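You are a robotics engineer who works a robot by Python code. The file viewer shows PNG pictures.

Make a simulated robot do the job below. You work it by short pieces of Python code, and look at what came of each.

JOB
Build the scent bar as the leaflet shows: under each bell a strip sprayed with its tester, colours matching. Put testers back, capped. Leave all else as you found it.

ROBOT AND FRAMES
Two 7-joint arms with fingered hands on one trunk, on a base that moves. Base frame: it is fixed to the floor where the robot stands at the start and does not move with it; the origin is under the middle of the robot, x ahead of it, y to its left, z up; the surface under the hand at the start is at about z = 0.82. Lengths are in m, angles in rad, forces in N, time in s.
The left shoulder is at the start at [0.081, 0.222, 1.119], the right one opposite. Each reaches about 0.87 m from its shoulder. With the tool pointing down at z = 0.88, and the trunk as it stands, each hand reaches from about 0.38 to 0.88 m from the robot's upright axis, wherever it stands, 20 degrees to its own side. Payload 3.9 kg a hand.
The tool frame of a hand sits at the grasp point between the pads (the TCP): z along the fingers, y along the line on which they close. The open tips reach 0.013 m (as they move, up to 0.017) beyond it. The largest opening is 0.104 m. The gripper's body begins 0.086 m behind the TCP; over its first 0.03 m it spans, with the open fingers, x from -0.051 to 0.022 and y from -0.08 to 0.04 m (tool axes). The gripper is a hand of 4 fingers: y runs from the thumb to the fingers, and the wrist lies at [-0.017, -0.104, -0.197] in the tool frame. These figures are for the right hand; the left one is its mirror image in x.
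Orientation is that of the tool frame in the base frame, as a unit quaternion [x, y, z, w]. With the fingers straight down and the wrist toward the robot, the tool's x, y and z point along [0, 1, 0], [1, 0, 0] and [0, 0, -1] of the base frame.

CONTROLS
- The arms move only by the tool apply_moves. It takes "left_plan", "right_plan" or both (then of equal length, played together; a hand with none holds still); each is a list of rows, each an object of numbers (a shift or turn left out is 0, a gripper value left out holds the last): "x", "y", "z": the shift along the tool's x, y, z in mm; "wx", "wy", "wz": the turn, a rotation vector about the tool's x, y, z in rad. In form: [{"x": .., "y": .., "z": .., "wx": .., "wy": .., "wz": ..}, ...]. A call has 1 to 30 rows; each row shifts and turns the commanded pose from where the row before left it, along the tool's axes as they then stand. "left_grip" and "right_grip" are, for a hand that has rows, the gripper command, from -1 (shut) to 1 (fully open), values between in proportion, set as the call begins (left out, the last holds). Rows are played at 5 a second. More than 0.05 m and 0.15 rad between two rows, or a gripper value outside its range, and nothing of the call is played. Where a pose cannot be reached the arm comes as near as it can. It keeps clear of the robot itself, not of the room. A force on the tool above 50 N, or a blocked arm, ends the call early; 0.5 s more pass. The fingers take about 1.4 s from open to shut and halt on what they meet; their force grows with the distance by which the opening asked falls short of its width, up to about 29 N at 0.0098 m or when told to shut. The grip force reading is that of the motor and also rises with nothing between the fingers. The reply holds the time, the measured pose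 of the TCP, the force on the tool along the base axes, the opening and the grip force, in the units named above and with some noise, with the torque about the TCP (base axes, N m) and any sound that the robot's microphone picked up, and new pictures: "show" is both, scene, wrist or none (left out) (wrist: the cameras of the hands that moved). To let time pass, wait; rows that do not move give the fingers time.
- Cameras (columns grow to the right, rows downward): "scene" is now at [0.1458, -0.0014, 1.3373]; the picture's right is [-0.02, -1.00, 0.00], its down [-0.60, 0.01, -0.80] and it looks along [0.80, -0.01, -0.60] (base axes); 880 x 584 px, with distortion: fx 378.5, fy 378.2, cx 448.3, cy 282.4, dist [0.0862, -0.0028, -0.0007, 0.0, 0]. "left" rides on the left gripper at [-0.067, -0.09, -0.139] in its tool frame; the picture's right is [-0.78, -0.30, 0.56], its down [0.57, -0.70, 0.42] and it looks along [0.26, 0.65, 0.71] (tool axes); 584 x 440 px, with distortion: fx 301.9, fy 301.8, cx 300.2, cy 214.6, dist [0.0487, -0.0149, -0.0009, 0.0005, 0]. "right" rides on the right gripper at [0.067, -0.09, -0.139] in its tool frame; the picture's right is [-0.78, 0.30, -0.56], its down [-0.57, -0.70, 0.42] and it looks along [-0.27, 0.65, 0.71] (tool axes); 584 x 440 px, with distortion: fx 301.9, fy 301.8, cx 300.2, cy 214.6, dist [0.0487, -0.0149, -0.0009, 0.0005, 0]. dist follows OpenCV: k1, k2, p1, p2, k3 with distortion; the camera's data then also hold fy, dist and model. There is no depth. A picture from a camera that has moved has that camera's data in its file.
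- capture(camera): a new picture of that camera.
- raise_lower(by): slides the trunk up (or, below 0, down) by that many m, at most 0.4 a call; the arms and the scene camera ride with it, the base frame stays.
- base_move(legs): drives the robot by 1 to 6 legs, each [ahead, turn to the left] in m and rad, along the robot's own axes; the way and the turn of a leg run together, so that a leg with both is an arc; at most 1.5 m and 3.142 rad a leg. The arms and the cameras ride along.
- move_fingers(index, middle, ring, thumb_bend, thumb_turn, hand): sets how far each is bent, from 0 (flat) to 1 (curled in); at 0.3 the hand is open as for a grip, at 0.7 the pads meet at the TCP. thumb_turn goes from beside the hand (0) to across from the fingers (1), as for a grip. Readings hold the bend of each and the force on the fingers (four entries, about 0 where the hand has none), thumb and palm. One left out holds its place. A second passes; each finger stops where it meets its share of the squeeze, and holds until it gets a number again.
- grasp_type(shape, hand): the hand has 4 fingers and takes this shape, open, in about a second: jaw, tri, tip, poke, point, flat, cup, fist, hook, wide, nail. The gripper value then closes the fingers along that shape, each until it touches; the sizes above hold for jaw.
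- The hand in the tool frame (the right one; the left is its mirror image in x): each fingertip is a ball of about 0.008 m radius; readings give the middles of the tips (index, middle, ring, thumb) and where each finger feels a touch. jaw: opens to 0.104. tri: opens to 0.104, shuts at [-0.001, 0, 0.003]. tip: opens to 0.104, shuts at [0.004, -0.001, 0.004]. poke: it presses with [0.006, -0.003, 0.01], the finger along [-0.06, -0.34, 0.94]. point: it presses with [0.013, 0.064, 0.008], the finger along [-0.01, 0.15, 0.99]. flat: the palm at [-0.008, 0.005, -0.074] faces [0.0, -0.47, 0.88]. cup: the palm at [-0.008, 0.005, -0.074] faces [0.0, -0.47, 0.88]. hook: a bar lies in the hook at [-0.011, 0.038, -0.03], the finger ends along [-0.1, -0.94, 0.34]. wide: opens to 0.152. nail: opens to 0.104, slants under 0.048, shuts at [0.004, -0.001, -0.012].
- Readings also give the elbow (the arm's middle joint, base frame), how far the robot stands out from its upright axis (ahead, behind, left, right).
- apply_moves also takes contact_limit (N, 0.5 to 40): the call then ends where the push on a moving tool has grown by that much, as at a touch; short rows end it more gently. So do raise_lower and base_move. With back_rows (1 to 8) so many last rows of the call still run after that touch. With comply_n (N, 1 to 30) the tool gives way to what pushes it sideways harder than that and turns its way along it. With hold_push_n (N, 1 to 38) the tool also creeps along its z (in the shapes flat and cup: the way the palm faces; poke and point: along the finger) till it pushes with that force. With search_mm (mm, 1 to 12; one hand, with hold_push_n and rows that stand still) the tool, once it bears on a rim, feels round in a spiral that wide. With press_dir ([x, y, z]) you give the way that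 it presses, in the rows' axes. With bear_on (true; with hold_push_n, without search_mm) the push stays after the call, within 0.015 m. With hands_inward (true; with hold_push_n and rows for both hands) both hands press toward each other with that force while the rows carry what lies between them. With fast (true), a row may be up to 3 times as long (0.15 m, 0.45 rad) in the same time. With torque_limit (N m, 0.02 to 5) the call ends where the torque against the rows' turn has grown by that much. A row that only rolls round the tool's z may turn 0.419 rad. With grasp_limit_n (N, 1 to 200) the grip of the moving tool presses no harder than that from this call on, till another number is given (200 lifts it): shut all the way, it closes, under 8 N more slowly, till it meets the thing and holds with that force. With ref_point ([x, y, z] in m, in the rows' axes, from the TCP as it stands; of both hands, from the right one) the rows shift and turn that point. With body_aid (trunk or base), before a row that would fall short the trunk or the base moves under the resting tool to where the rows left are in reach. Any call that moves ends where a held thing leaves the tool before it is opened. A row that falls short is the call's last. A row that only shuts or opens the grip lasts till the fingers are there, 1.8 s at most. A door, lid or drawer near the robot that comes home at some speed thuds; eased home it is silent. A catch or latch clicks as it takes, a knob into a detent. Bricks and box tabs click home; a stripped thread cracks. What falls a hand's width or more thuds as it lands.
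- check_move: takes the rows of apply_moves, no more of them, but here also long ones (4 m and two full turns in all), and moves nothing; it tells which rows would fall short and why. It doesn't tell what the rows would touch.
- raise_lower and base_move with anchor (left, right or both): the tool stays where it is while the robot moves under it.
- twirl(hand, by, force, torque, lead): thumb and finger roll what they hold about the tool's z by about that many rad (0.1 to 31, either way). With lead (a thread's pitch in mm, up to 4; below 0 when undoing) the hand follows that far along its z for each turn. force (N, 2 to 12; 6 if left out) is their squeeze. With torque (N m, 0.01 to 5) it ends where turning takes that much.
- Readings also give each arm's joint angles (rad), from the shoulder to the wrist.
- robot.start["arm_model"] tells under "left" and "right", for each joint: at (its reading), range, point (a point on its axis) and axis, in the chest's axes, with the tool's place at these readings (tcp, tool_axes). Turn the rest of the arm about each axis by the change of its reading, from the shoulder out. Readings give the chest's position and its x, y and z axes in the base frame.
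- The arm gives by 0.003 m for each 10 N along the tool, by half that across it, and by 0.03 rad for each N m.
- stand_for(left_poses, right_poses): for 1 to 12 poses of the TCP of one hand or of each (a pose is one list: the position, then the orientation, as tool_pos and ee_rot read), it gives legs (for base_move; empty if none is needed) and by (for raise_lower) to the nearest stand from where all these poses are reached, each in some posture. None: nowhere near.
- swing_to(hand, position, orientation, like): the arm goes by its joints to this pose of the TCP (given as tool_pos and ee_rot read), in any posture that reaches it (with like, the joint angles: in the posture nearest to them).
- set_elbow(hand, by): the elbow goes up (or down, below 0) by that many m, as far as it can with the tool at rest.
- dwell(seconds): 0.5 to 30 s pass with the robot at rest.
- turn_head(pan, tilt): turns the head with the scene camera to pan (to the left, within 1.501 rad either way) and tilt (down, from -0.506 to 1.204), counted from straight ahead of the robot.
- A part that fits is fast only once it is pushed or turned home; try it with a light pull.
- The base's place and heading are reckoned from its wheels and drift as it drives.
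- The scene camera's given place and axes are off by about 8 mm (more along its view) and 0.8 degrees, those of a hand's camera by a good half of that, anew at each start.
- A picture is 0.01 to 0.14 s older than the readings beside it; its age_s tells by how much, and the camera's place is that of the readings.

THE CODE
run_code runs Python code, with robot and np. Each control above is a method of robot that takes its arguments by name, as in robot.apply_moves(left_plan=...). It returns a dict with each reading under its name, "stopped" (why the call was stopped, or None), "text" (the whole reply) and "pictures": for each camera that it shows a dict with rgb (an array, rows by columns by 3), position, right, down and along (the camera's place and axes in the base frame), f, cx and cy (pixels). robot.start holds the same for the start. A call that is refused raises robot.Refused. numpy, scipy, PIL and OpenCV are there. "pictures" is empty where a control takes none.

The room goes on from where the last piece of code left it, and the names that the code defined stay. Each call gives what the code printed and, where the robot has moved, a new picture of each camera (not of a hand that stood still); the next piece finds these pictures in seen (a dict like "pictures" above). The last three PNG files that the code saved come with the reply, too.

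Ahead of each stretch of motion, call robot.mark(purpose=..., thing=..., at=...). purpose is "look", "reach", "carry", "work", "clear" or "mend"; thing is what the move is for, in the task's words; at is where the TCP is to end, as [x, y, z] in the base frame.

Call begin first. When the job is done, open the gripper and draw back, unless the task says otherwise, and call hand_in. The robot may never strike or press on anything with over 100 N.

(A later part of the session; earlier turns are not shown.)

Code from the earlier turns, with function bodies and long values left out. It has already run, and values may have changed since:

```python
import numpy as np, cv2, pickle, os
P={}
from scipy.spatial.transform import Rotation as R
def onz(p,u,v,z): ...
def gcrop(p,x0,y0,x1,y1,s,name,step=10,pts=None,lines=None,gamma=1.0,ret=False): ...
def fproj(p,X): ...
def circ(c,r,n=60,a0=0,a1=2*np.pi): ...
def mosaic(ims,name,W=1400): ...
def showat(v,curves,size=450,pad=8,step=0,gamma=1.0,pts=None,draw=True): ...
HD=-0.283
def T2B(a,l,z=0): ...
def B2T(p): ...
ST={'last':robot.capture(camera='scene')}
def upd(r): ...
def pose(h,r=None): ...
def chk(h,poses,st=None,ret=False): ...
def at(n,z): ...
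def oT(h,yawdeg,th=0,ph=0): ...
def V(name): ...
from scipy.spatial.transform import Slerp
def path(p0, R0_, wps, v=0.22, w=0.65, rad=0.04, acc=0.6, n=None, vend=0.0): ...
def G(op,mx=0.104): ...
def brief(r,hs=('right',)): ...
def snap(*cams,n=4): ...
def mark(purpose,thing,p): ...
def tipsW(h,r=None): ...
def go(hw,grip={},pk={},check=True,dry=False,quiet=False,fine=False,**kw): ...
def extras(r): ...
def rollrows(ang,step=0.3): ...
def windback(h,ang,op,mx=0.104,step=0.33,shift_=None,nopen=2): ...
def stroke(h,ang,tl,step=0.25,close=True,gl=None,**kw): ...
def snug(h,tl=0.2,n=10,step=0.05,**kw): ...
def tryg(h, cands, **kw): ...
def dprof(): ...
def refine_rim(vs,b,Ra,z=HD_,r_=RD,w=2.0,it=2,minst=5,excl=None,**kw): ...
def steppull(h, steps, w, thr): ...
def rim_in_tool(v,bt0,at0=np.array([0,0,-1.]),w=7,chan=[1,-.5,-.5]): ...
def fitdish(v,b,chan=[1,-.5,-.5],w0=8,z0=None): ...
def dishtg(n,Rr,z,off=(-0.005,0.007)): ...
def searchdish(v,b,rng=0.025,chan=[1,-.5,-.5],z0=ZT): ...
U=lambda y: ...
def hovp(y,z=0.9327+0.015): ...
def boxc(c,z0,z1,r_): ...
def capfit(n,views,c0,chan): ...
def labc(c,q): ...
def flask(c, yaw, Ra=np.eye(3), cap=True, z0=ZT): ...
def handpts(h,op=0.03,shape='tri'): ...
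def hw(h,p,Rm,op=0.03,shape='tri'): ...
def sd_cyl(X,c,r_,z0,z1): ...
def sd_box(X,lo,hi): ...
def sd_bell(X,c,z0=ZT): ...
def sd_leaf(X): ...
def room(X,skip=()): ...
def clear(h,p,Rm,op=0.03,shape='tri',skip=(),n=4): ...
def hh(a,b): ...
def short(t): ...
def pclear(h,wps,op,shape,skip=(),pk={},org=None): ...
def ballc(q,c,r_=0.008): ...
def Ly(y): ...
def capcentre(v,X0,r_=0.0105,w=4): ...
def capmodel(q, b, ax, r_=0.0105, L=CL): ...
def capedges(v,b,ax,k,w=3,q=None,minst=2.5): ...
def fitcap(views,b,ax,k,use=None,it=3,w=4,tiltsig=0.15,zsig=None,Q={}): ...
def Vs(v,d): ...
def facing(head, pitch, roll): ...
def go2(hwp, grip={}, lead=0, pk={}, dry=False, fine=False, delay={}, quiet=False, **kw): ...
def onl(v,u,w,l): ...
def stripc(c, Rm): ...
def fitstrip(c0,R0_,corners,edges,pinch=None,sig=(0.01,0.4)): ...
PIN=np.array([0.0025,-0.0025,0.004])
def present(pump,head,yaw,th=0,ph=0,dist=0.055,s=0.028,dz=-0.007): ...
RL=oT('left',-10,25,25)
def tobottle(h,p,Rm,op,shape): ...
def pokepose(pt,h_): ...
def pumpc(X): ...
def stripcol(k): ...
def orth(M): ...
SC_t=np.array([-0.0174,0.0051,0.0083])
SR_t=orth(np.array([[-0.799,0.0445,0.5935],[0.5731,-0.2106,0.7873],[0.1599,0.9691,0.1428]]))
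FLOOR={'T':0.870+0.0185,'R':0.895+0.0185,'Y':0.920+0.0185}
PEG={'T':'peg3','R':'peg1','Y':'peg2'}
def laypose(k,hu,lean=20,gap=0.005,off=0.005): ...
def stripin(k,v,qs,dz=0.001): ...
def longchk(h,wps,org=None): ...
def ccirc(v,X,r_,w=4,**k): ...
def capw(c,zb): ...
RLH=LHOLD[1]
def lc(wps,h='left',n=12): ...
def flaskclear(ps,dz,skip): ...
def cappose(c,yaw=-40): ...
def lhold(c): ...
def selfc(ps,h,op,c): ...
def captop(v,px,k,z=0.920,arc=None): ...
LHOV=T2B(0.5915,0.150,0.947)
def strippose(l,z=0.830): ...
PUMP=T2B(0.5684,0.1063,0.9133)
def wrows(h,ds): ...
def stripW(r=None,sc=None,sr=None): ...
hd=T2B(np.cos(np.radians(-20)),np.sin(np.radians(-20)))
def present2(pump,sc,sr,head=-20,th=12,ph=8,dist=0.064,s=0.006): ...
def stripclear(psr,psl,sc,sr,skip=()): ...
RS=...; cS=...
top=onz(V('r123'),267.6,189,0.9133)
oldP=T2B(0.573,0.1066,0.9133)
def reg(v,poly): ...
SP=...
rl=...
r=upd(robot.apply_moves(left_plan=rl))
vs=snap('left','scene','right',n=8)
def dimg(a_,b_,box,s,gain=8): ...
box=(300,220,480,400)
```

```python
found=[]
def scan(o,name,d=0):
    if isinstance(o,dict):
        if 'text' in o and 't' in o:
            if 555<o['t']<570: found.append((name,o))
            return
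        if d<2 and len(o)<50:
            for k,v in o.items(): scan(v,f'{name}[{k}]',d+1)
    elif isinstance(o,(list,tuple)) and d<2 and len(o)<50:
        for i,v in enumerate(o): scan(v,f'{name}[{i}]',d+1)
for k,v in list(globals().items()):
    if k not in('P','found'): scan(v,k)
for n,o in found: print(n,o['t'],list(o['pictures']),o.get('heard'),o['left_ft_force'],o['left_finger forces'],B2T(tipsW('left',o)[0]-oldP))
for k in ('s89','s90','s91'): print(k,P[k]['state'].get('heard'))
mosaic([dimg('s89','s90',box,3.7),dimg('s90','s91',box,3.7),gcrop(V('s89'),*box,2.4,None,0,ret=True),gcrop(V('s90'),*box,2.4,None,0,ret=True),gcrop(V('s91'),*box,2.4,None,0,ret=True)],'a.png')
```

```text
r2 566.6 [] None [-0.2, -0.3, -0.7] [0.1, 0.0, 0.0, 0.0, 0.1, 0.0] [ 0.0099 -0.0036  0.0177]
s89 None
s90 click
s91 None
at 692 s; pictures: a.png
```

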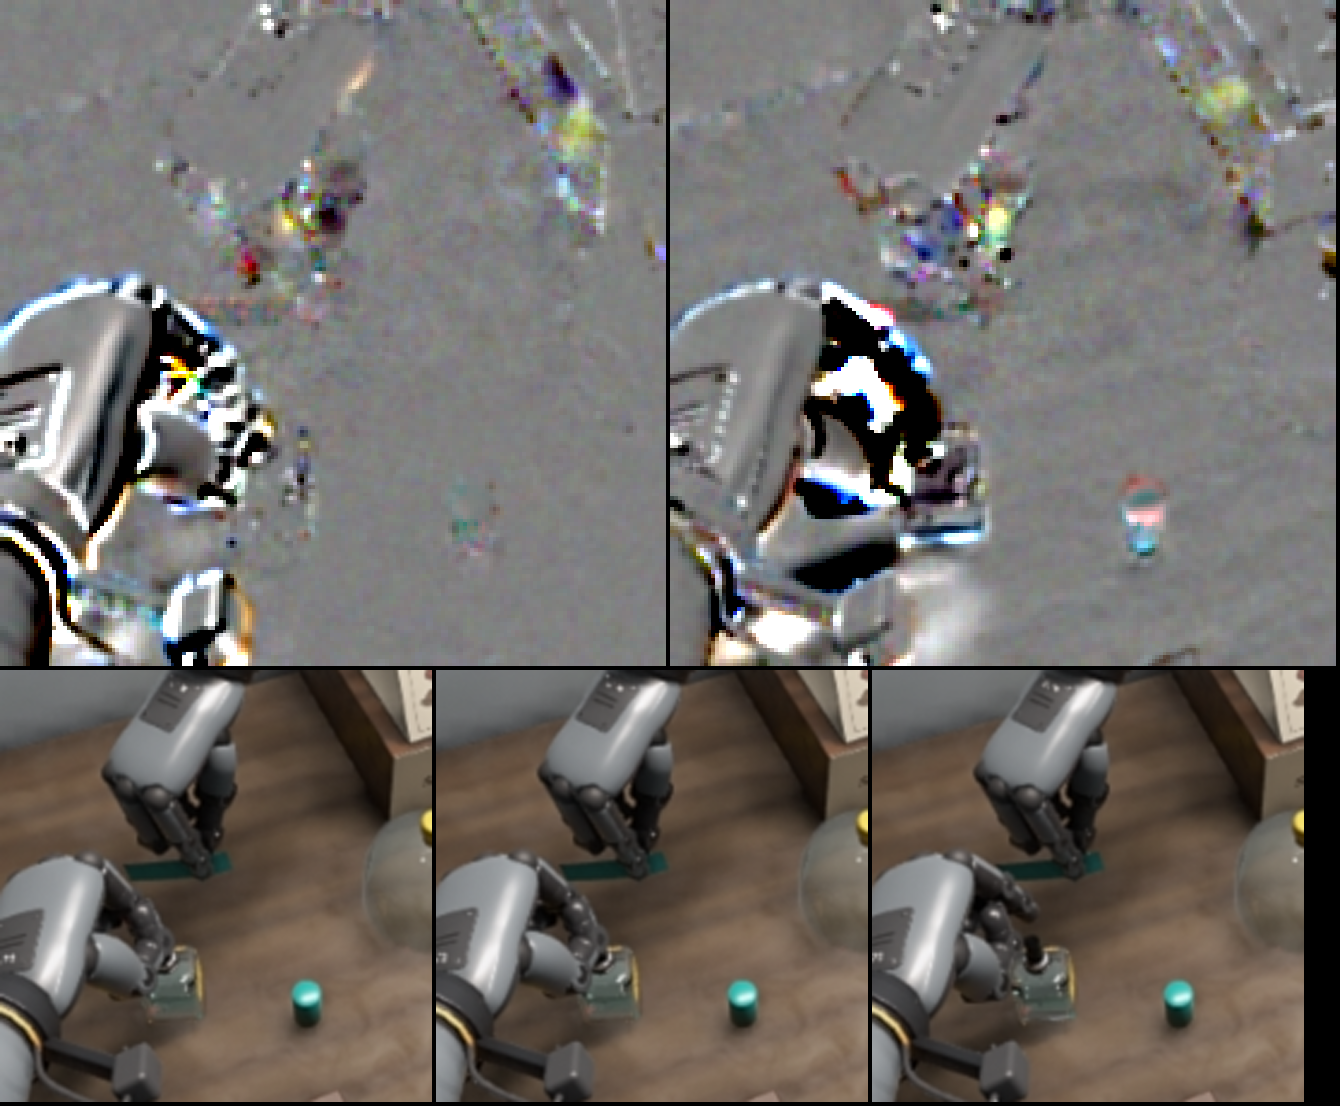

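```python
base=snap('scene','left',n=12)
rl=wrows('left',[T2B(0.003,0,-0.008),[0,0,-0.023]])
r1=upd(robot.apply_moves(left_plan=rl,show='both')); brief(r1,['left']); extras(r1); print('tip',B2T(tipsW('left')[0]-PUMP))
qr=robot.capture(camera='right')['pictures']['right']
rl=wrows('left',[[0,0,0.012],[0,0,0.012],T2B(-0.003,0,0.007),[0,0,0]])
r2=upd(robot.apply_moves(left_plan=rl)); brief(r2,['left']); extras(r2); print('tip',B2T(tipsW('left')[0]-PUMP))
vs=snap('scene','left','right',n=12)
print([ (reg(vs[0],q)/reg(base[0],q)).round(3) for q in SP['s'][:3]],[ (reg(vs[1],q)/reg(base[1],q)).round(3) for q in SP['l'][:3]])
mosaic([gcrop(r1['pictures']['scene'],330,270,420,380,4,None,0,ret=True,gamma=0.7),gcrop(r1['pictures']['left'],260,170,420,360,2.3,None,0,ret=True,gamma=0.7),gcrop(qr,200,150,340,310,2.8,None,0,ret=True,gamma=0.6),dimg(base[0],vs[0],box,3.4),dimg(base[1],vs[1],(250,160,430,340),3.4)],'a.png')
```

```text
views ['s127', 'l127']
left T [0.5686 0.1163 0.9146] B [ 0.5785 -0.0471  0.9146] F [-0.9, 3.6, 22.1] M [-0.16, 0.03, 0.0] op 0.0 gf 0.1 ff [22.0, 0.1, 0.0, 0.0, 0.2, 0.1]
   q [0.161, 0.599, -1.026, 1.974, -0.506, -0.63, 1.501] elbowT [0.2231 0.5248 1.0146] z [ 0.1661 -0.5627 -0.8098] tips [[-0.0073, 0.0019, 0.0035], [0.0111, -0.0042, -0.0455], [0.0301, -0.0067, -0.0539], [-0.0078, -0.0042, -0.0404]]
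t 692.9 stopped None chest z 1.262 {'left_touch': [[-0.0042, 0.0002, 0.0072], None, None, None], "left joints allow a turn about the tool's z of": [5.934, -1.222], 'heard': 'click'}
['heard: click']
tip [0.0005 0.0017 0.0021]
left T [0.5665 0.116  0.9329] B [ 0.5764 -0.0468  0.9329] F [0.0, 0.1, 0.5] M [-0.01, -0.02, -0.03] op 0.0 gf 0.2 ff [0.1, 0.1, 0.1, 0.0, 0.1, 0.0]
   q [0.204, 0.632, -1.045, 2.046, -0.436, -0.714, 1.477] elbowT [0.2325 0.5322 1.0211] z [ 0.1591 -0.5489 -0.8206] tips [[-0.0083, -0.0013, 0.0027], [0.0111, -0.0042, -0.0455], [0.0301, -0.0067, -0.0539], [-0.0078, -0.0042, -0.0404]]
t 694.2 stopped None chest z 1.2615 {"left joints allow a turn about the tool's z of": [5.934, -1.396]}
[]
tip [-0.005   0.0015  0.02  ]
views ['s128', 'l128', 'r128']
[array([0.998, 0.995, 1.   ]), array([1.004, 1.003, 1.001]), array([0.996, 0.994, 0.995])] [array([0.967, 0.945, 0.957]), array([0.962, 0.962, 0.965]), array([0.998, 0.996, 0.995])]
at 694 s; pictures: scene, a.png
```

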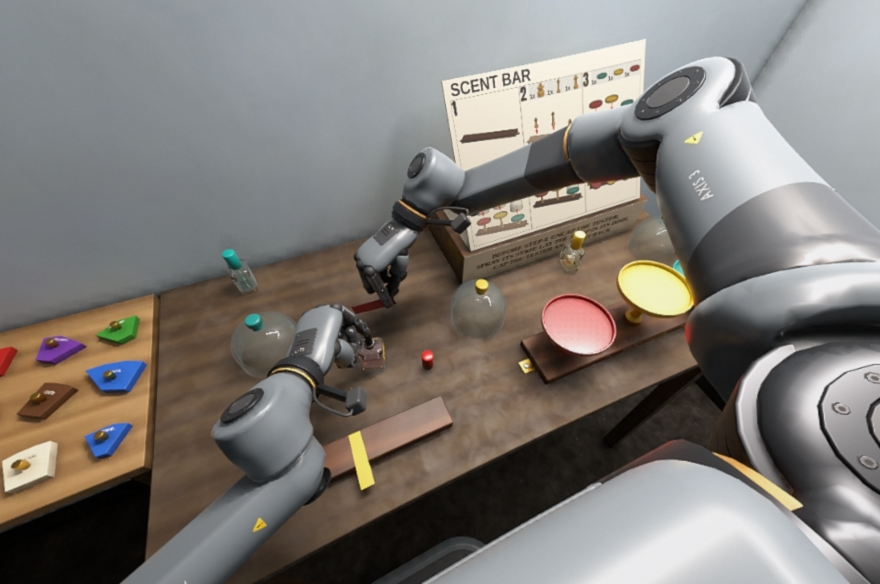

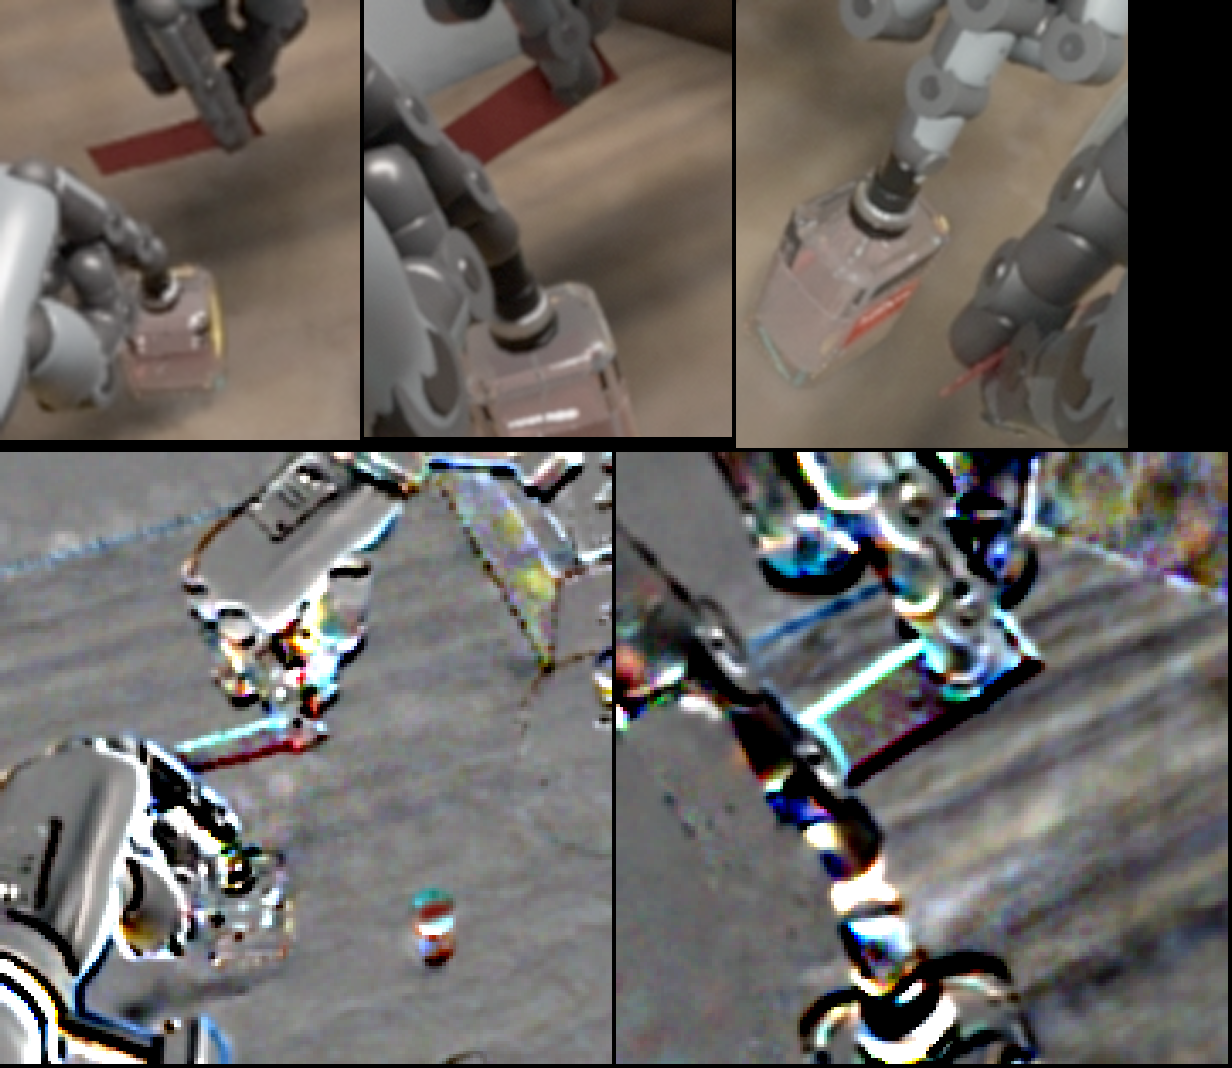

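```python
q1=r1['pictures']
mosaic([gcrop(V('s128'),345,288,400,320,12,None,5,ret=True,gamma=0.6),gcrop(V('l128'),295,200,385,270,7,None,10,ret=True,gamma=0.6),gcrop(V('r128'),255,255,345,310,7,None,10,ret=True,gamma=0.45)],'a.png')
```

```text
at 694 s; pictures: a.png
```

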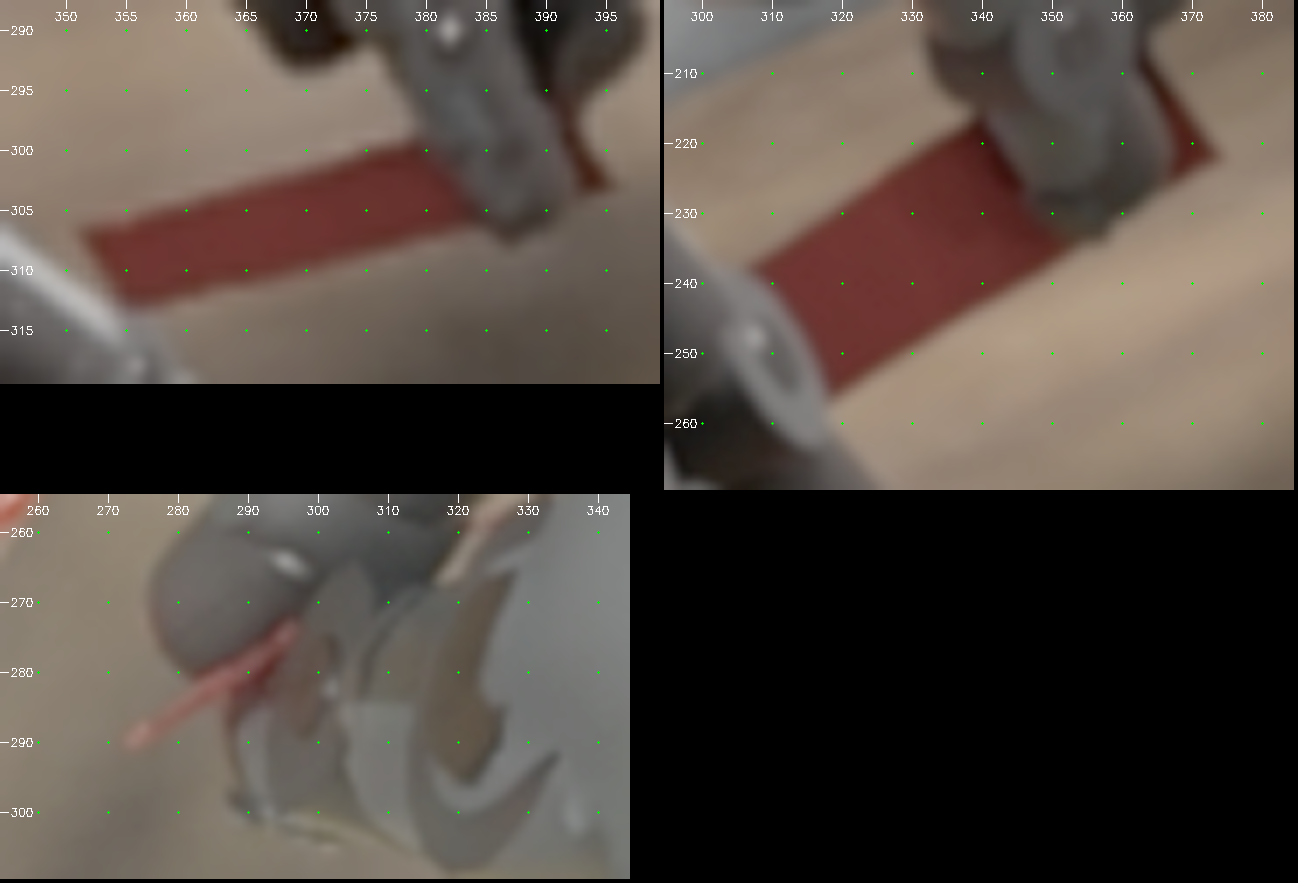

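```python
p,Rm=pose('right')
cS,RS=fitstrip(cS+[0,0,0.0105],RS,[('s128',3,(396,303.2)),('s128',1,(350.7,306.6)),('s128',0,(354.5,313.5)),('l128',3,(374.3,222)),('r128',3,(272.5,290.3))],[('s128',(1,2),(379,299)),('s128',(0,3),(384,306.3)),('l128',(1,2),(307,237.5)),('l128',(1,2),(339,216.7)),('l128',(0,3),(319,256.3)),('l128',(0,3),(352,235)),('l128',(2,3),(364,207.5)),('r128',(2,3),(290,277))])
SCr=Rm.T@(cS-p); SRr=Rm.T@RS; print(SCr,SRr); tp=np.array(ST['last']['right_fingertips']); print('pinch in strip',SRr.T@((tp[0]+tp[3])/2-SCr))
t_=((cS-PUMP)@RS[:,2])/(hd@RS[:,2]); print('hit dist',t_,RS.T@(PUMP-[0,0,0.005]+hd*t_-cS))
C=stripc(cS,RS); mosaic([showat(v,[np.vstack([C,C[:1]])],size=450,pad=12,gamma=0.6) for v in ('s128','l128','r128')],'a.png')
print('teal pinch in strip',SR_t.T@(PIN-SC_t))
def laypose2(k,hu,sc,sr,lean=17,gap=0.005,off=-0.003,du=-0.005):
    u=T2B(np.cos(np.radians(hu)),np.sin(np.radians(hu))); nh=np.cross([0,0,1.],u); s,c=np.sin(np.radians(lean)),np.cos(np.radians(lean))
    n_=nh*c+np.array([0,0,s]); W_=np.c_[u,np.cross(n_,u),n_]; Rm=W_@sr.T
    cen=at(PEG[k],FLOOR[k]+gap+0.01*c)+off*nh+du*u
    return cen-Rm@sc,Rm
for hu in (-35,0,20,40,60):
    pl_,Rl_=laypose2('R',hu,SCr,SRr); X_,r_=hw('right',pl_,Rl_,0.042,'tip')
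    print(hu,B2T(pl_),'z',B2T(Rl_[:,2]),'y',B2T(Rl_[:,1]),clear('right',pl_,Rl_,0.042,'tip',skip=('dishR',)),short(chk('right',[(p+[0,0,0.06],Rm),(pl_+[0,0,0.06],Rl_),(pl_,Rl_)])))
pt_,Rt_=laypose('T',-35,17,off=0.007); print('teal lay',B2T(Rt_[:,2]),B2T(Rt_[:,1]))
print([ (k,round(P[k]['state']['t'],1)) for k in P if 'state' in P[k] and 567<P[k]['state']['t']<590])
```

```text
res [-0.4  0.5 -0.4  0.1  1.6  0.1 -0.9 -0.7 -2.5  1.3 -0.3 -0.3  1.   2.  -0.4 -0.2 -0.9 -0.3 -0.   0.1  0.1  0.1  0.1  0. ]
[-0.0159  0.019   0.0133] [[-0.565   0.1173  0.8167]
 [ 0.7313 -0.3871  0.5615]
 [ 0.382   0.9145  0.1329]]
pinch in strip [-0.0288  0.0013  0.    ]
hit dist 0.06412249502529814 [ 0.0072  0.0012 -0.0006]
teal pinch in strip [-0.021  -0.0017  0.0052]
-35 [ 0.4208 -0.2146  0.931 ] z [ 0.5392  0.104  -0.8357] y [ 0.8422 -0.0723  0.5344] [('dishY', 59), ('board', 66), ('table', 86), ('bellY', 129)] ok
0 [ 0.4167 -0.2341  0.931 ] z [ 0.382   0.3945 -0.8357] y [0.7313 0.4238 0.5344] [('dishY', 40), ('board', 66), ('table', 86), ('bellY', 141)] ok
20 [ 0.4198 -0.2452  0.931 ] z [ 0.2241  0.5013 -0.8357] y [0.5423 0.6484 0.5344] [('dishY', 24), ('board', 66), ('table', 86), ('dishT', 107)] ok
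40 [ 0.4266 -0.2546  0.931 ] z [ 0.0391  0.5477 -0.8357] y [0.2878 0.7948 0.5344] [('dishY', 2), ('board', 66), ('dishT', 73), ('table', 86)] ok
60 [ 0.4361 -0.2611  0.931 ] z [-0.1506  0.5281 -0.8357] y [-0.0014  0.8453  0.5344] [('dishY', -14), ('board', 66), ('dishT', 70), ('table', 86)] ok
teal lay [ 0.3747  0.2541 -0.8917] [0.8692 0.2385 0.4332]
[('s92', 572.2), ('r92', 572.2), ('l92', 572.2), ('s93', 573.6), ('r93', 573.6), ('s94', 576.6), ('r94', 576.6), ('r95', 577.5), ('s95', 577.5), ('r96', 584.3), ('s96', 584.3), ('r97', 588.0), ('s97', 588.0), ('s98', 588.0), ('r98', 588.0), ('s99', 589.7)]
at 694 s; pictures: scene, a.png
```

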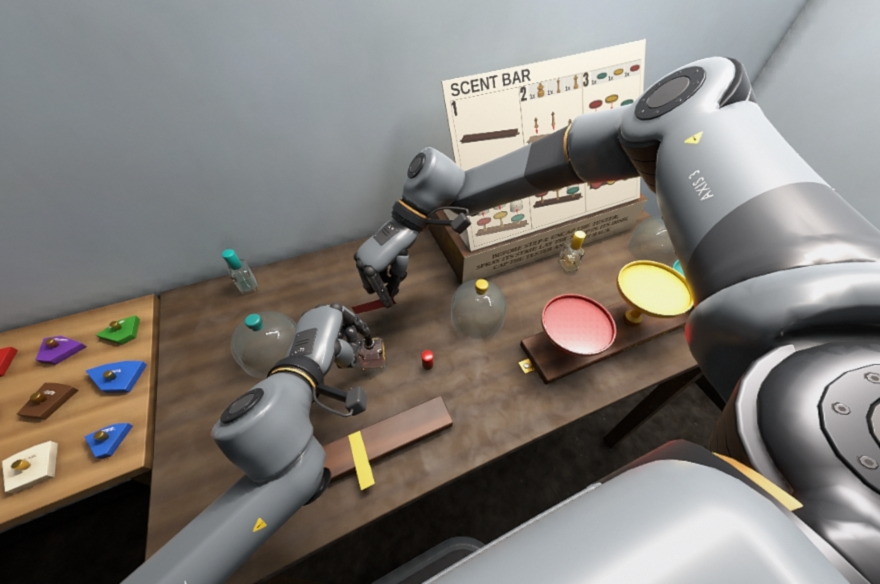

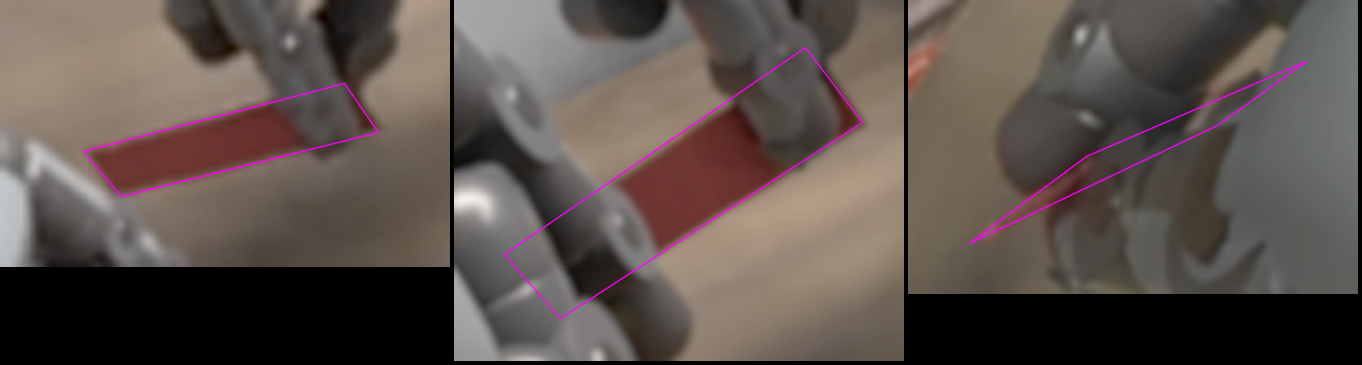

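```python
HU=10; pl_,Rl_=laypose2('R',HU,SCr,SRr); p,Rm=pose('right')
wr=[(p+T2B(-0.005,-0.025,0.06),Rm),(T2B(0.50,-0.13,1.0),Slerp([0,1],R.from_matrix([Rm,Rl_]))(0.6).as_matrix()),(pl_+[0,0,0.045],Rl_),(pl_+[0,0,0.02],Rl_)]
wl=[(pose('left')[0]+T2B(0.004,0.012,0.014),RL),(LHOV,RLH)]
ps=go2({'left':wl,'right':wr},dry=True,pk=dict(v=0.18,rad=0.03))
print([hh(('right',*a_,0.002,'tip'),('left',*b_,0.0,'tip'))[0] for a_,b_ in zip(ps['right'],ps['left'])])
print(stripclear(ps['right'],ps['left'],SCr,SRr)); print(pclear('right',wr,0.002,'tip'))
```

```text
DRY 14 every row is in reach
[34, 52, 80, 110, 145, 181, 215, 249, 283, 317, 351, 381, 392, 393]
[('botR', 47), ('L', 57), ('L', 62), ('botR', 79), ('bellY', 85), ('bellY', 78), ('bellY', 68), ('bellY', 60), ('bellY', 60), ('dishR', 55), ('dishR', 48), ('dishR', 40), ('dishR', 25), ('dishR', 17)]
[('dishR', 16), ('botR', 39), ('dishY', 42), ('leaf', 57)]
at 694 s; pictures: scene
```

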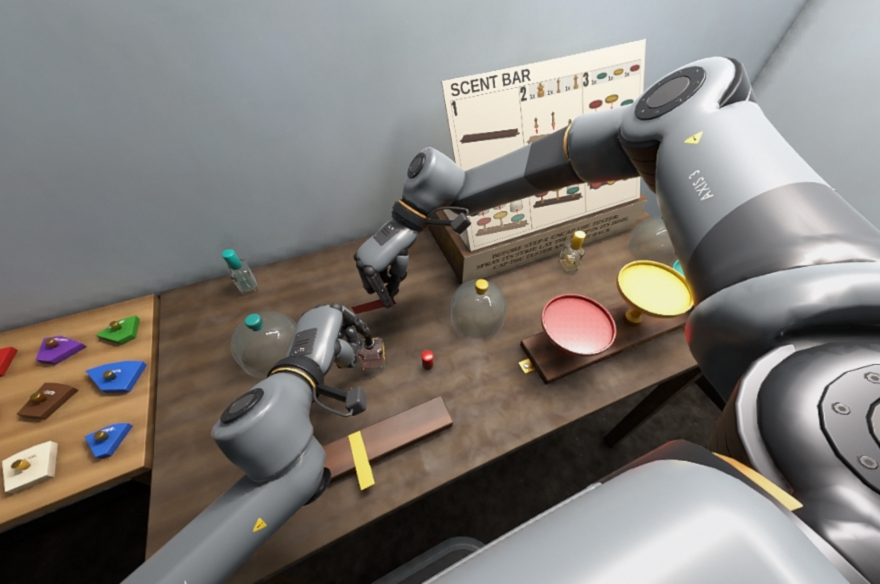

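```python
mark('carry','red strip',pl_)
r=go2({'left':wl,'right':wr},pk=dict(v=0.18,rad=0.03)); extras(r)
vs=snap('scene','right','left',n=8)
C=stripc(*stripW(None,SCr,SRr)); Cc=[np.vstack([C,C[:1]]),circ(at('peg1',FLOOR['R']+0.0075),0.0587)]
mosaic([showat(v,Cc,size=660,pad=10,gamma=0.8,step=10) for v in vs],'a.png')
```

```text
14 rows
left T [0.5911 0.1498 0.947 ] B [ 0.6094 -0.0212  0.947 ] F [-0.5, 0.0, 0.1] M [0.0, 0.0, 0.0] op 0.0 gf 0.1 ff [0.0, 0.1, 0.0, 0.0, 0.0, 0.0]
   q [0.784, 1.051, -1.288, 2.033, 0.876, -0.291, 1.274] elbowT [0.3405 0.5987 1.1678] z [-0.4307 -0.5946 -0.679 ] tips [[-0.0074, 0.0001, 0.003], [0.0111, -0.0042, -0.0455], [0.0301, -0.0067, -0.0539], [-0.0072, -0.002, -0.04]]
right T [ 0.4183 -0.2398  0.9516] B [ 0.3347 -0.3471  0.9516] F [-0.1, -0.1, -0.1] M [-0.01, -0.01, 0.08] op 0.0002 gf 9.6 ff [0.1, 0.0, 0.0, 0.0, 0.1, 0.0]
   q [0.911, 2.077, -2.178, 2.019, 0.602, 1.012, 0.424] elbowT [ 0.143  -0.3312  1.3632] z [ 0.4242  0.3524 -0.8342] tips [[0.0069, 0.0008, 0.0028], [-0.0111, -0.0016, -0.0565], [-0.0297, -0.0053, -0.0656], [-0.0059, -0.0052, 0.0035]]
t 697.5 stopped None chest z 1.2611 {"left joints allow a turn about the tool's z of": [5.934, -2.443], "right joints allow a turn about the tool's z of": [1.047, -6.283]}
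[]
views ['s129', 'r129', 'l129']
at 697 s; pictures: scene, right, left, a.png
```

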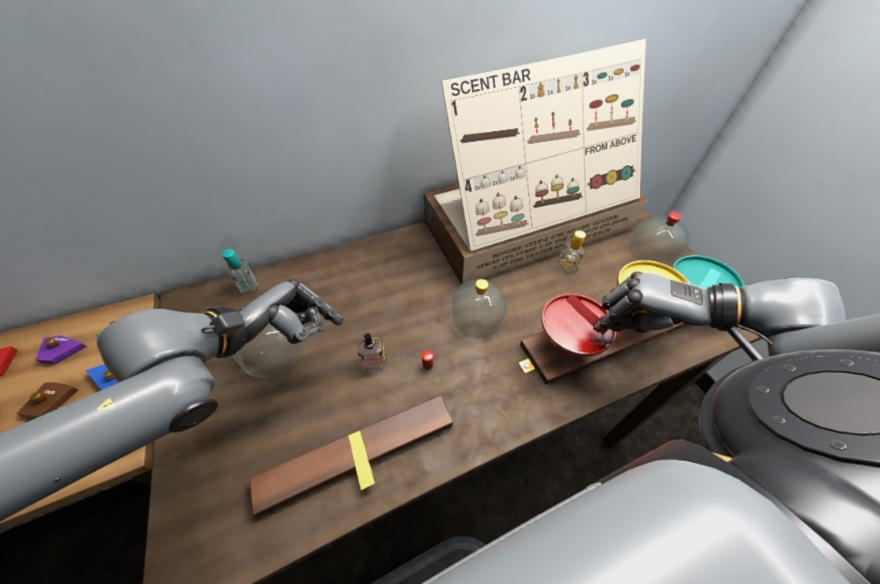

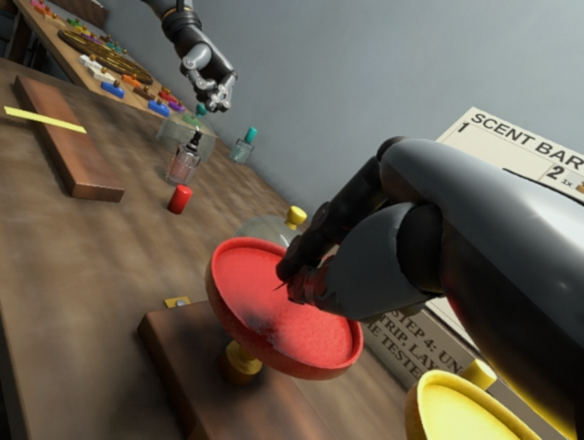

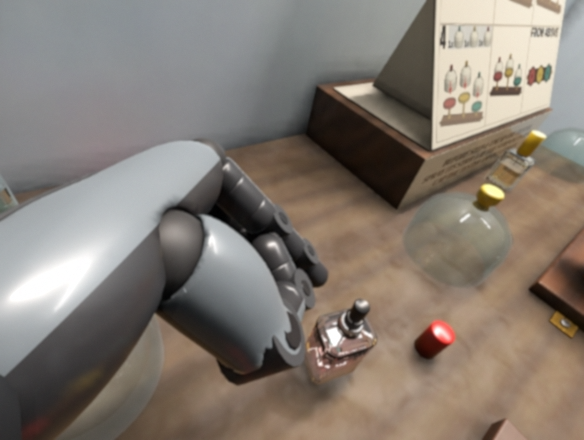

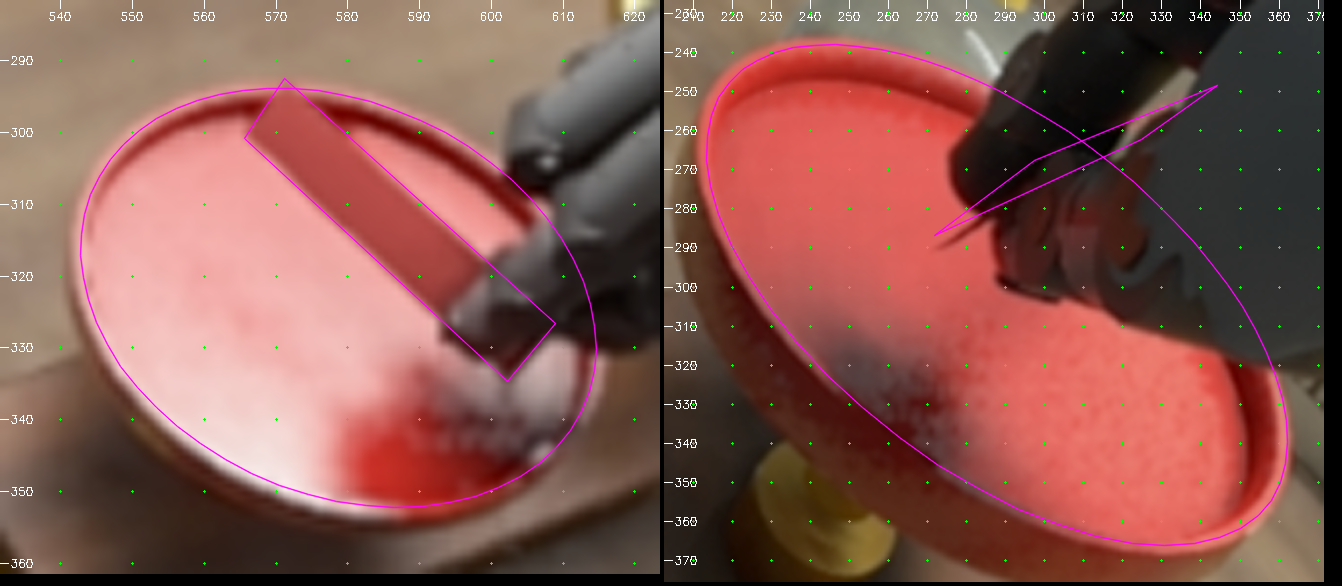

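```python
pl_,Rl_=laypose2('R',HU,SCr,SRr,gap=0.004,off=0.002,du=-0.003)
tp=np.array(ST['last']['right_fingertips']); print([(B2T(pl_+Rl_@t-at('peg1',FLOOR['R']))) for t in tp[[0,3]]])
r=go({'right':[(pl_,Rl_)]},fine=True,pk=dict(v=0.04,acc=0.1),contact_limit=2); extras(r)
vs=snap('scene','right',n=8)
C=stripc(*stripW(None,SCr,SRr)); Cc=[np.vstack([C,C[:1]]),circ(at('peg1',FLOOR['R']+0.0075),0.0587)]
print([B2T(x-at('peg1',FLOOR['R'])) for x in C],[B2T(t-at('peg1',FLOOR['R'])) for t in tipsW('right')[[0,3]]])
mosaic([showat(v,Cc,size=660,pad=10,gamma=0.8,step=10) for v in vs],'a.png')
```

```text
[array([-0.0343,  0.0028,  0.0155]), array([-0.029 , -0.0091,  0.0101])]
6 rows
right T [ 0.4185 -0.234   0.9297] B [ 0.3365 -0.3416  0.9297] F [0.5, -0.5, -0.8] M [0.03, 0.01, 0.01] op 0.0002 gf 10.0 ff [0.0, 0.0, 0.1, 0.0, 0.0, 0.1]
   q [0.901, 2.014, -2.196, 2.007, 0.656, 0.998, 0.358] elbowT [ 0.1592 -0.3343  1.3509] z [ 0.4178  0.3457 -0.8402] tips [[0.0069, 0.0008, 0.0028], [-0.0111, -0.0016, -0.0565], [-0.0297, -0.0053, -0.0656], [-0.0059, -0.0052, 0.0035]]
t 699.2 stopped None chest z 1.261 {"right joints allow a turn about the tool's z of": [1.047, -6.283]}
[]
views ['s130', 'r130']
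[array([0.0352, 0.0116, 0.0033]), array([0.0362, 0.006 , 0.0224]), array([-0.0426, -0.0078,  0.0229]), array([-0.0436, -0.0022,  0.0037])] [array([-0.0347,  0.0033,  0.0151]), array([-0.0294, -0.0087,  0.0098])]
at 699 s; pictures: scene, right, a.png
```

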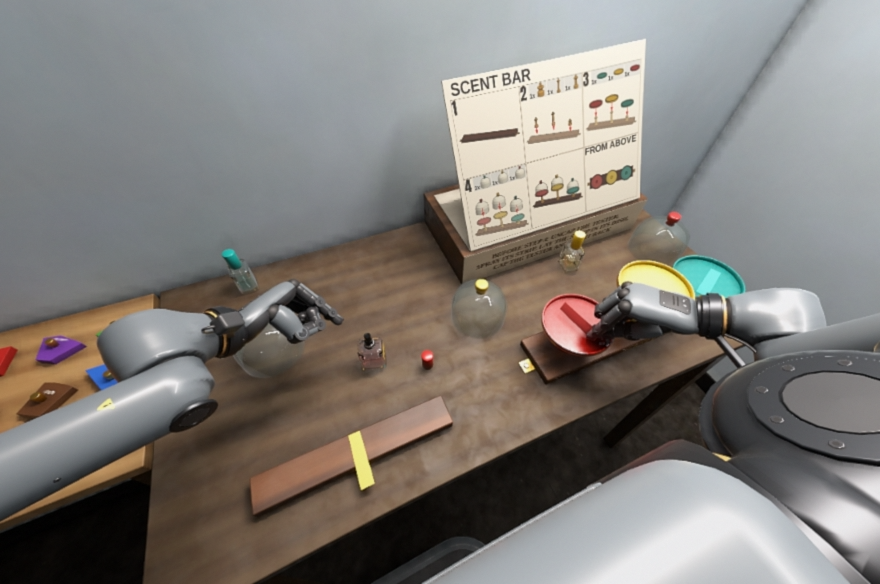

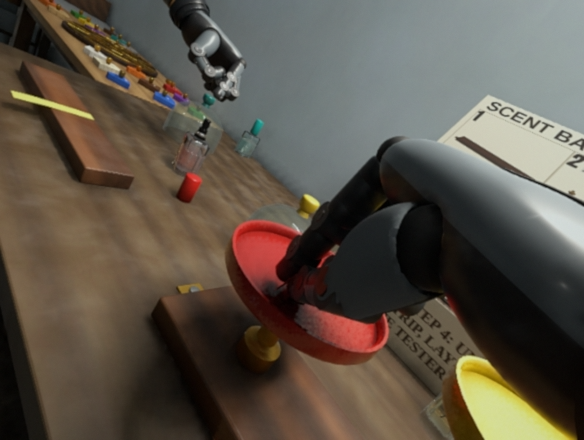

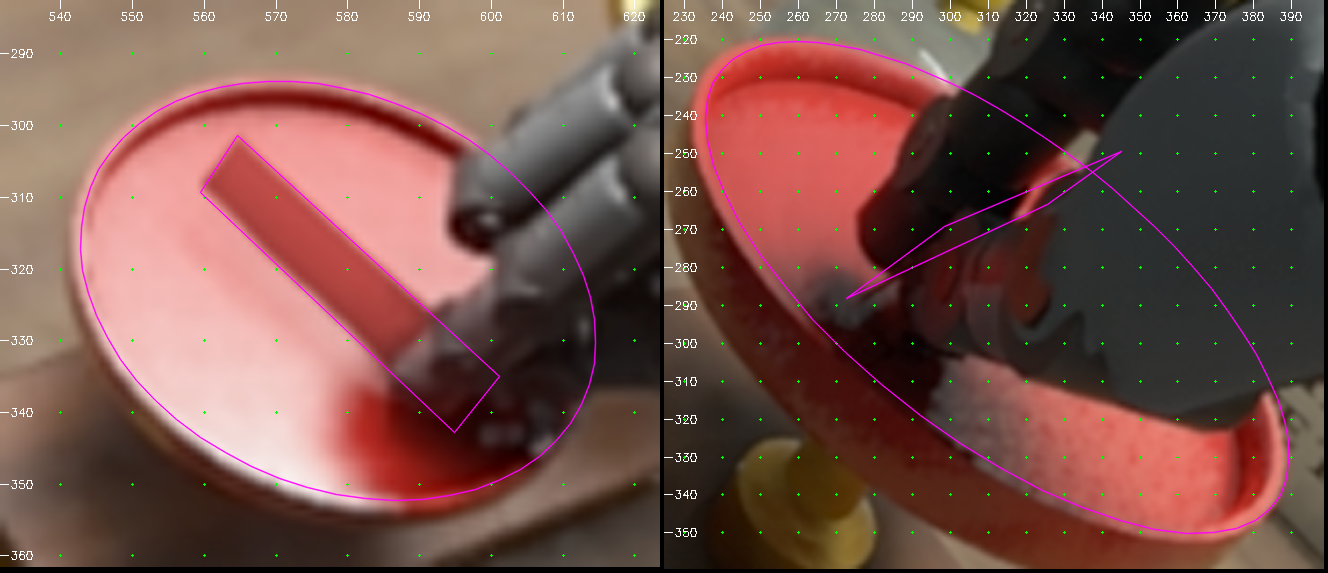

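```python
u_=T2B(np.cos(np.radians(HU)),np.sin(np.radians(HU))); nh=np.cross([0,0,1.],u_); Z=np.array([0,0,1.])
mark('clear','red strip',pose('right')[0]+[0,0,0.05])
ds=[Z*0.003,Z*0.0045-nh*0.001-u_*0.001,Z*0.005-nh*0.002-u_*0.002,Z*0.006-nh*0.002-u_*0.002,Z*0.009-nh*0.002-u_*0.002,Z*0.012,Z*0.010]
r=upd(robot.apply_moves(right_plan=wrows('right',ds),right_grip=G(0.03))); brief(r); extras(r)
vs=snap('scene','right',n=8)
mosaic([showat(v,[circ(at('peg1',FLOOR['R']+0.0075),0.0587)],size=660,pad=10,gamma=1.0,step=10,draw=False) for v in vs],'a.png')
```

```text
right T [ 0.4122 -0.2436  0.9794] B [ 0.3278 -0.349   0.9794] F [0.7, 0.9, 0.3] M [0.02, 0.01, 0.01] op 0.0315 gf 0.1 ff [0.0, 0.0, 0.1, 0.1, 0.1, 0.0]
   q [0.883, 2.183, -2.114, 2.068, 0.525, 1.009, 0.51] elbowT [ 0.1217 -0.32    1.3765] z [ 0.4178  0.3457 -0.8402] tips [[0.0088, 0.0216, 0.0047], [-0.0112, -0.0034, -0.046], [-0.0302, -0.0064, -0.0538], [0.0003, -0.0248, 0.0034]]
t 701.0 stopped None chest z 1.261 {"right joints allow a turn about the tool's z of": [0.873, -6.283]}
[]
views ['s131', 'r131']
at 701 s; pictures: scene, right, a.png
```

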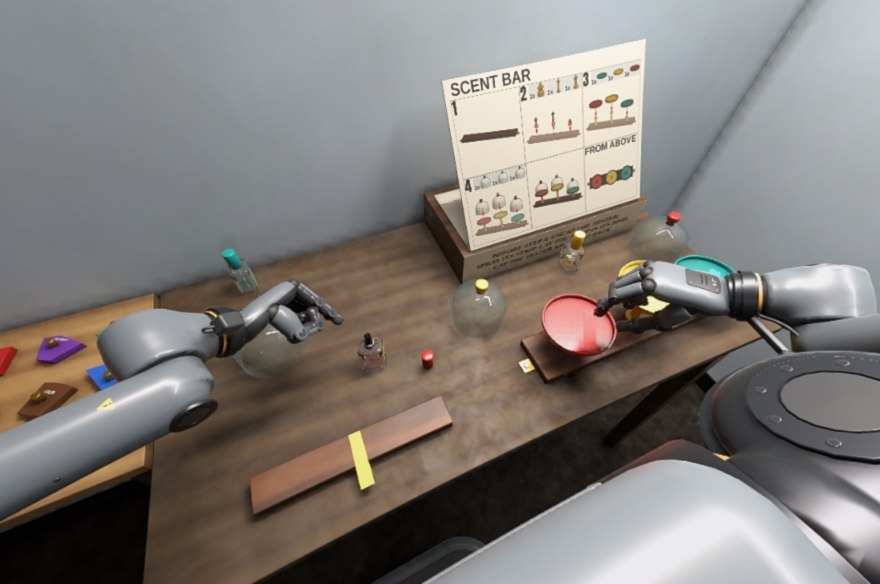

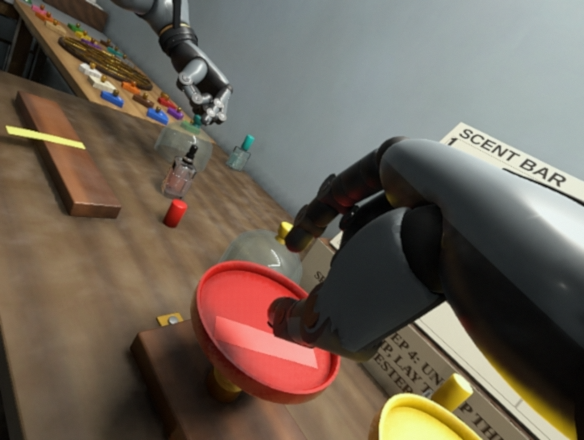

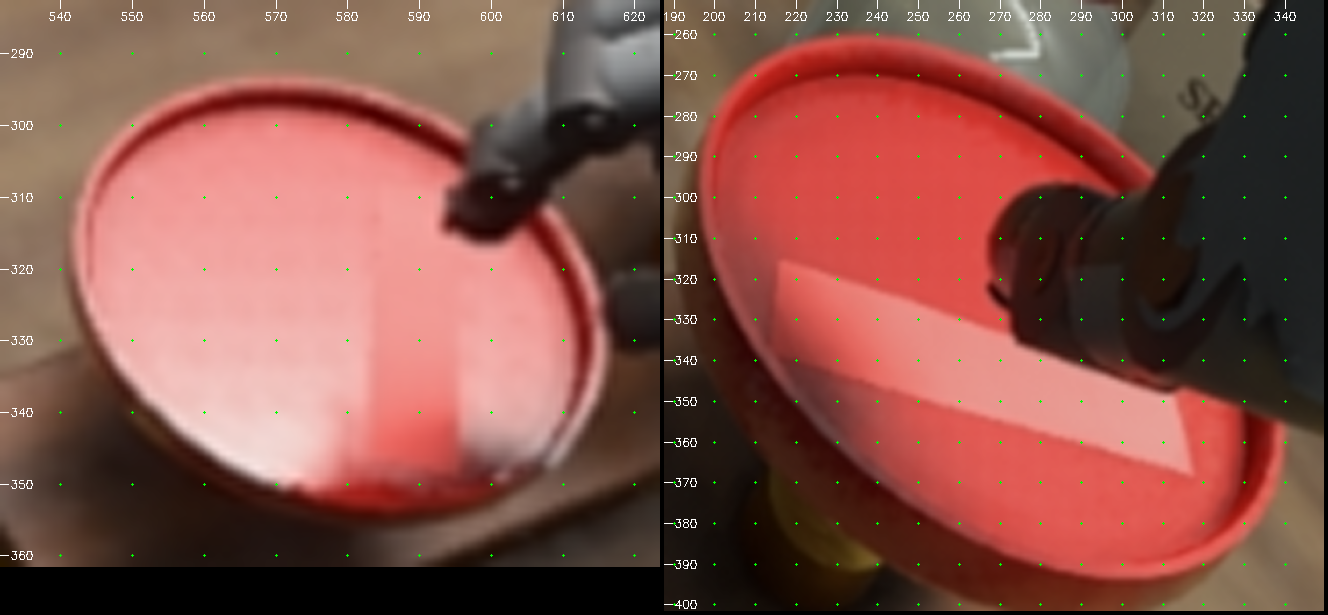

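```python
b,X,D=stripin('R','r131',[(215.5,315.5),(312.5,346),(317.7,368.3),(213,336.5)])
b2,X2,D2=stripin('R','s131',[(582.5,349.5),(584.7,307),(595.5,307.5),(596,350)])
im=gcrop(V('r131'),195,295,345,395,8,None,10,ret=True,lines=[fproj(V('r131'),circ(np.r_[b[:2],FLOOR['R']],rr_)) for rr_ in (0.0505,0.053)])
mosaic([im],'a.png')
```

```text
r131 [ 0.3678 -0.3462  0.06  ] [ 0.3681 -0.3466] [ 0.4502 -0.23    0.895 ] 87
r131 corners from dish centre [[-0.0417, 0.016], [0.0217, -0.0315], [0.0099, -0.0466], [-0.0524, 0.002]] radii [0.0447 0.0383 0.0476 0.0524] sides [0.0176 0.0792 0.0191 0.079 ] centre [-0.0156 -0.015 ]
s131 [ 0.3647 -0.3452  0.0595] [ 0.3655 -0.3466] [ 0.4478 -0.2307  0.895 ] 148
s131 corners from dish centre [[-0.0434, 0.0221], [0.0249, -0.0335], [0.0166, -0.0502], [-0.0525, 0.0027]] radii [0.0487 0.0417 0.0529 0.0526] sides [0.0215 0.0881 0.0186 0.0871] centre [-0.0136 -0.0147]
at 701 s; pictures: a.png
```

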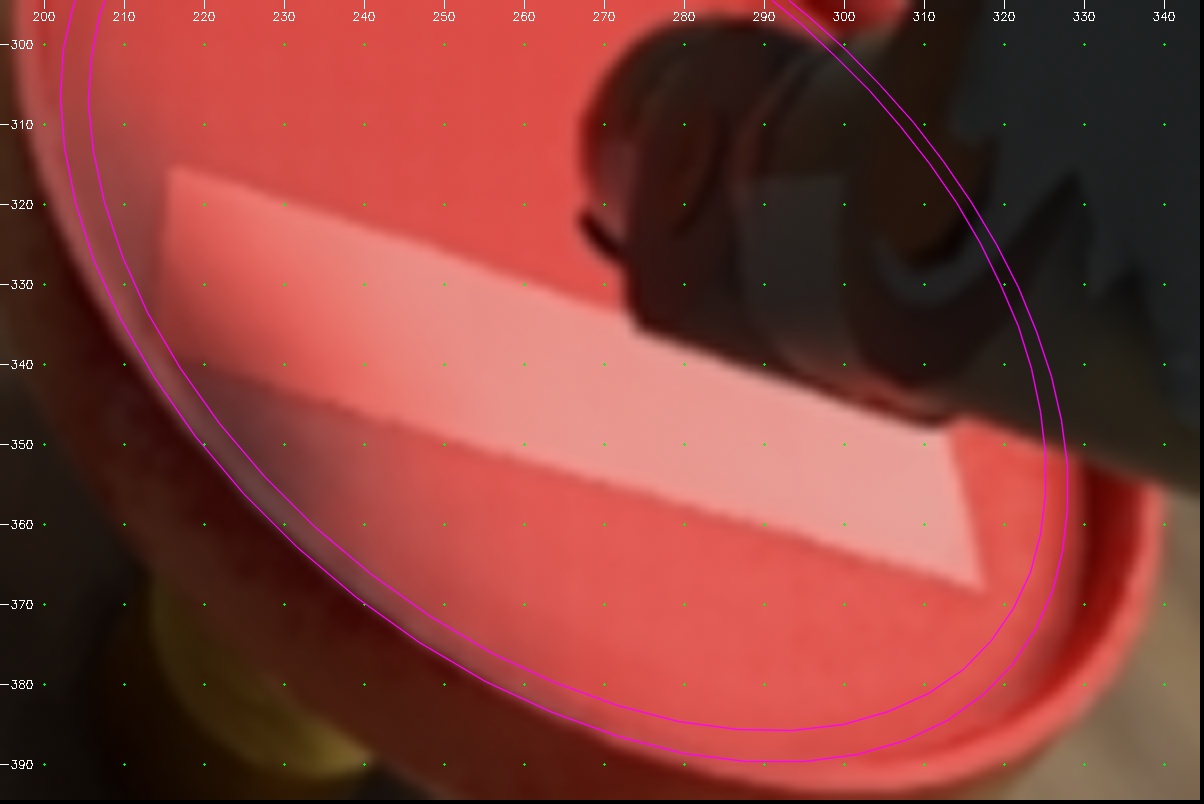

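```python
sC=b+T2B(-0.0156,-0.015); sC[2]=FLOOR['R']
MT=np.array([-0.0114,0.1063,-0.0198]); FLT=np.array([[0.017,0.0948,-0.0244],MT,[-0.0378,0.0944,-0.0195],[0.0411,0.056,-0.0463]])
Rf2=oT('right',25,-2,-20); ph_=sC+[0,0,0.008+0.012]-Rf2@MT
print(B2T(ph_),[B2T(ph_+Rf2@t-at('peg1',FLOOR['R'])) for t in FLT])
p,Rm=pose('right'); print([B2T(p+Rm@t) for t in FLT])
w=[(ph_+[0,0,0.035],Rf2),(ph_,Rf2)]
for q,Rq in path(p,Rm,w,n=8): print(B2T(q+Rq@MT),clear('right',q,Rq,0.1,'flat',n=2))
go({'right':w},dry=True,fine=True)
```

```text
[ 0.3333 -0.2805  0.9509] [array([-0.0358,  0.0076,  0.0273]), array([-0.0151, -0.0142,  0.02  ]), array([-0.0139, -0.0428,  0.0247]), array([-0.0728,  0.0178,  0.0604])]
[array([ 0.4545, -0.1906,  1.0521]), array([ 0.4832, -0.2023,  1.0507]), array([ 0.4939, -0.2273,  1.0409]), array([ 0.4058, -0.2047,  1.053 ])]
[ 0.4817 -0.2031  1.0462] [('dishR', 36), ('dishY', 60)]
[ 0.4772 -0.2062  1.0341] [('dishR', 56), ('dishY', 62)]
[ 0.471  -0.2114  1.0202] [('dishR', 62), ('dishY', 64)]
[ 0.463  -0.2186  1.0055] [('dishR', 54), ('dishY', 67)]
[ 0.4532 -0.2278  0.9906] [('dishR', 46), ('dishY', 70)]
[ 0.4416 -0.2385  0.9752] [('dishR', 37), ('dishY', 67)]
[ 0.4346 -0.245   0.9467] [('dishR', 16), ('dishY', 51)]
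[ 0.4346 -0.245   0.9335] [('dishR', 7), ('dishY', 42)]
DRY 11 every row is in reach
at 701 s; pictures: scene
```

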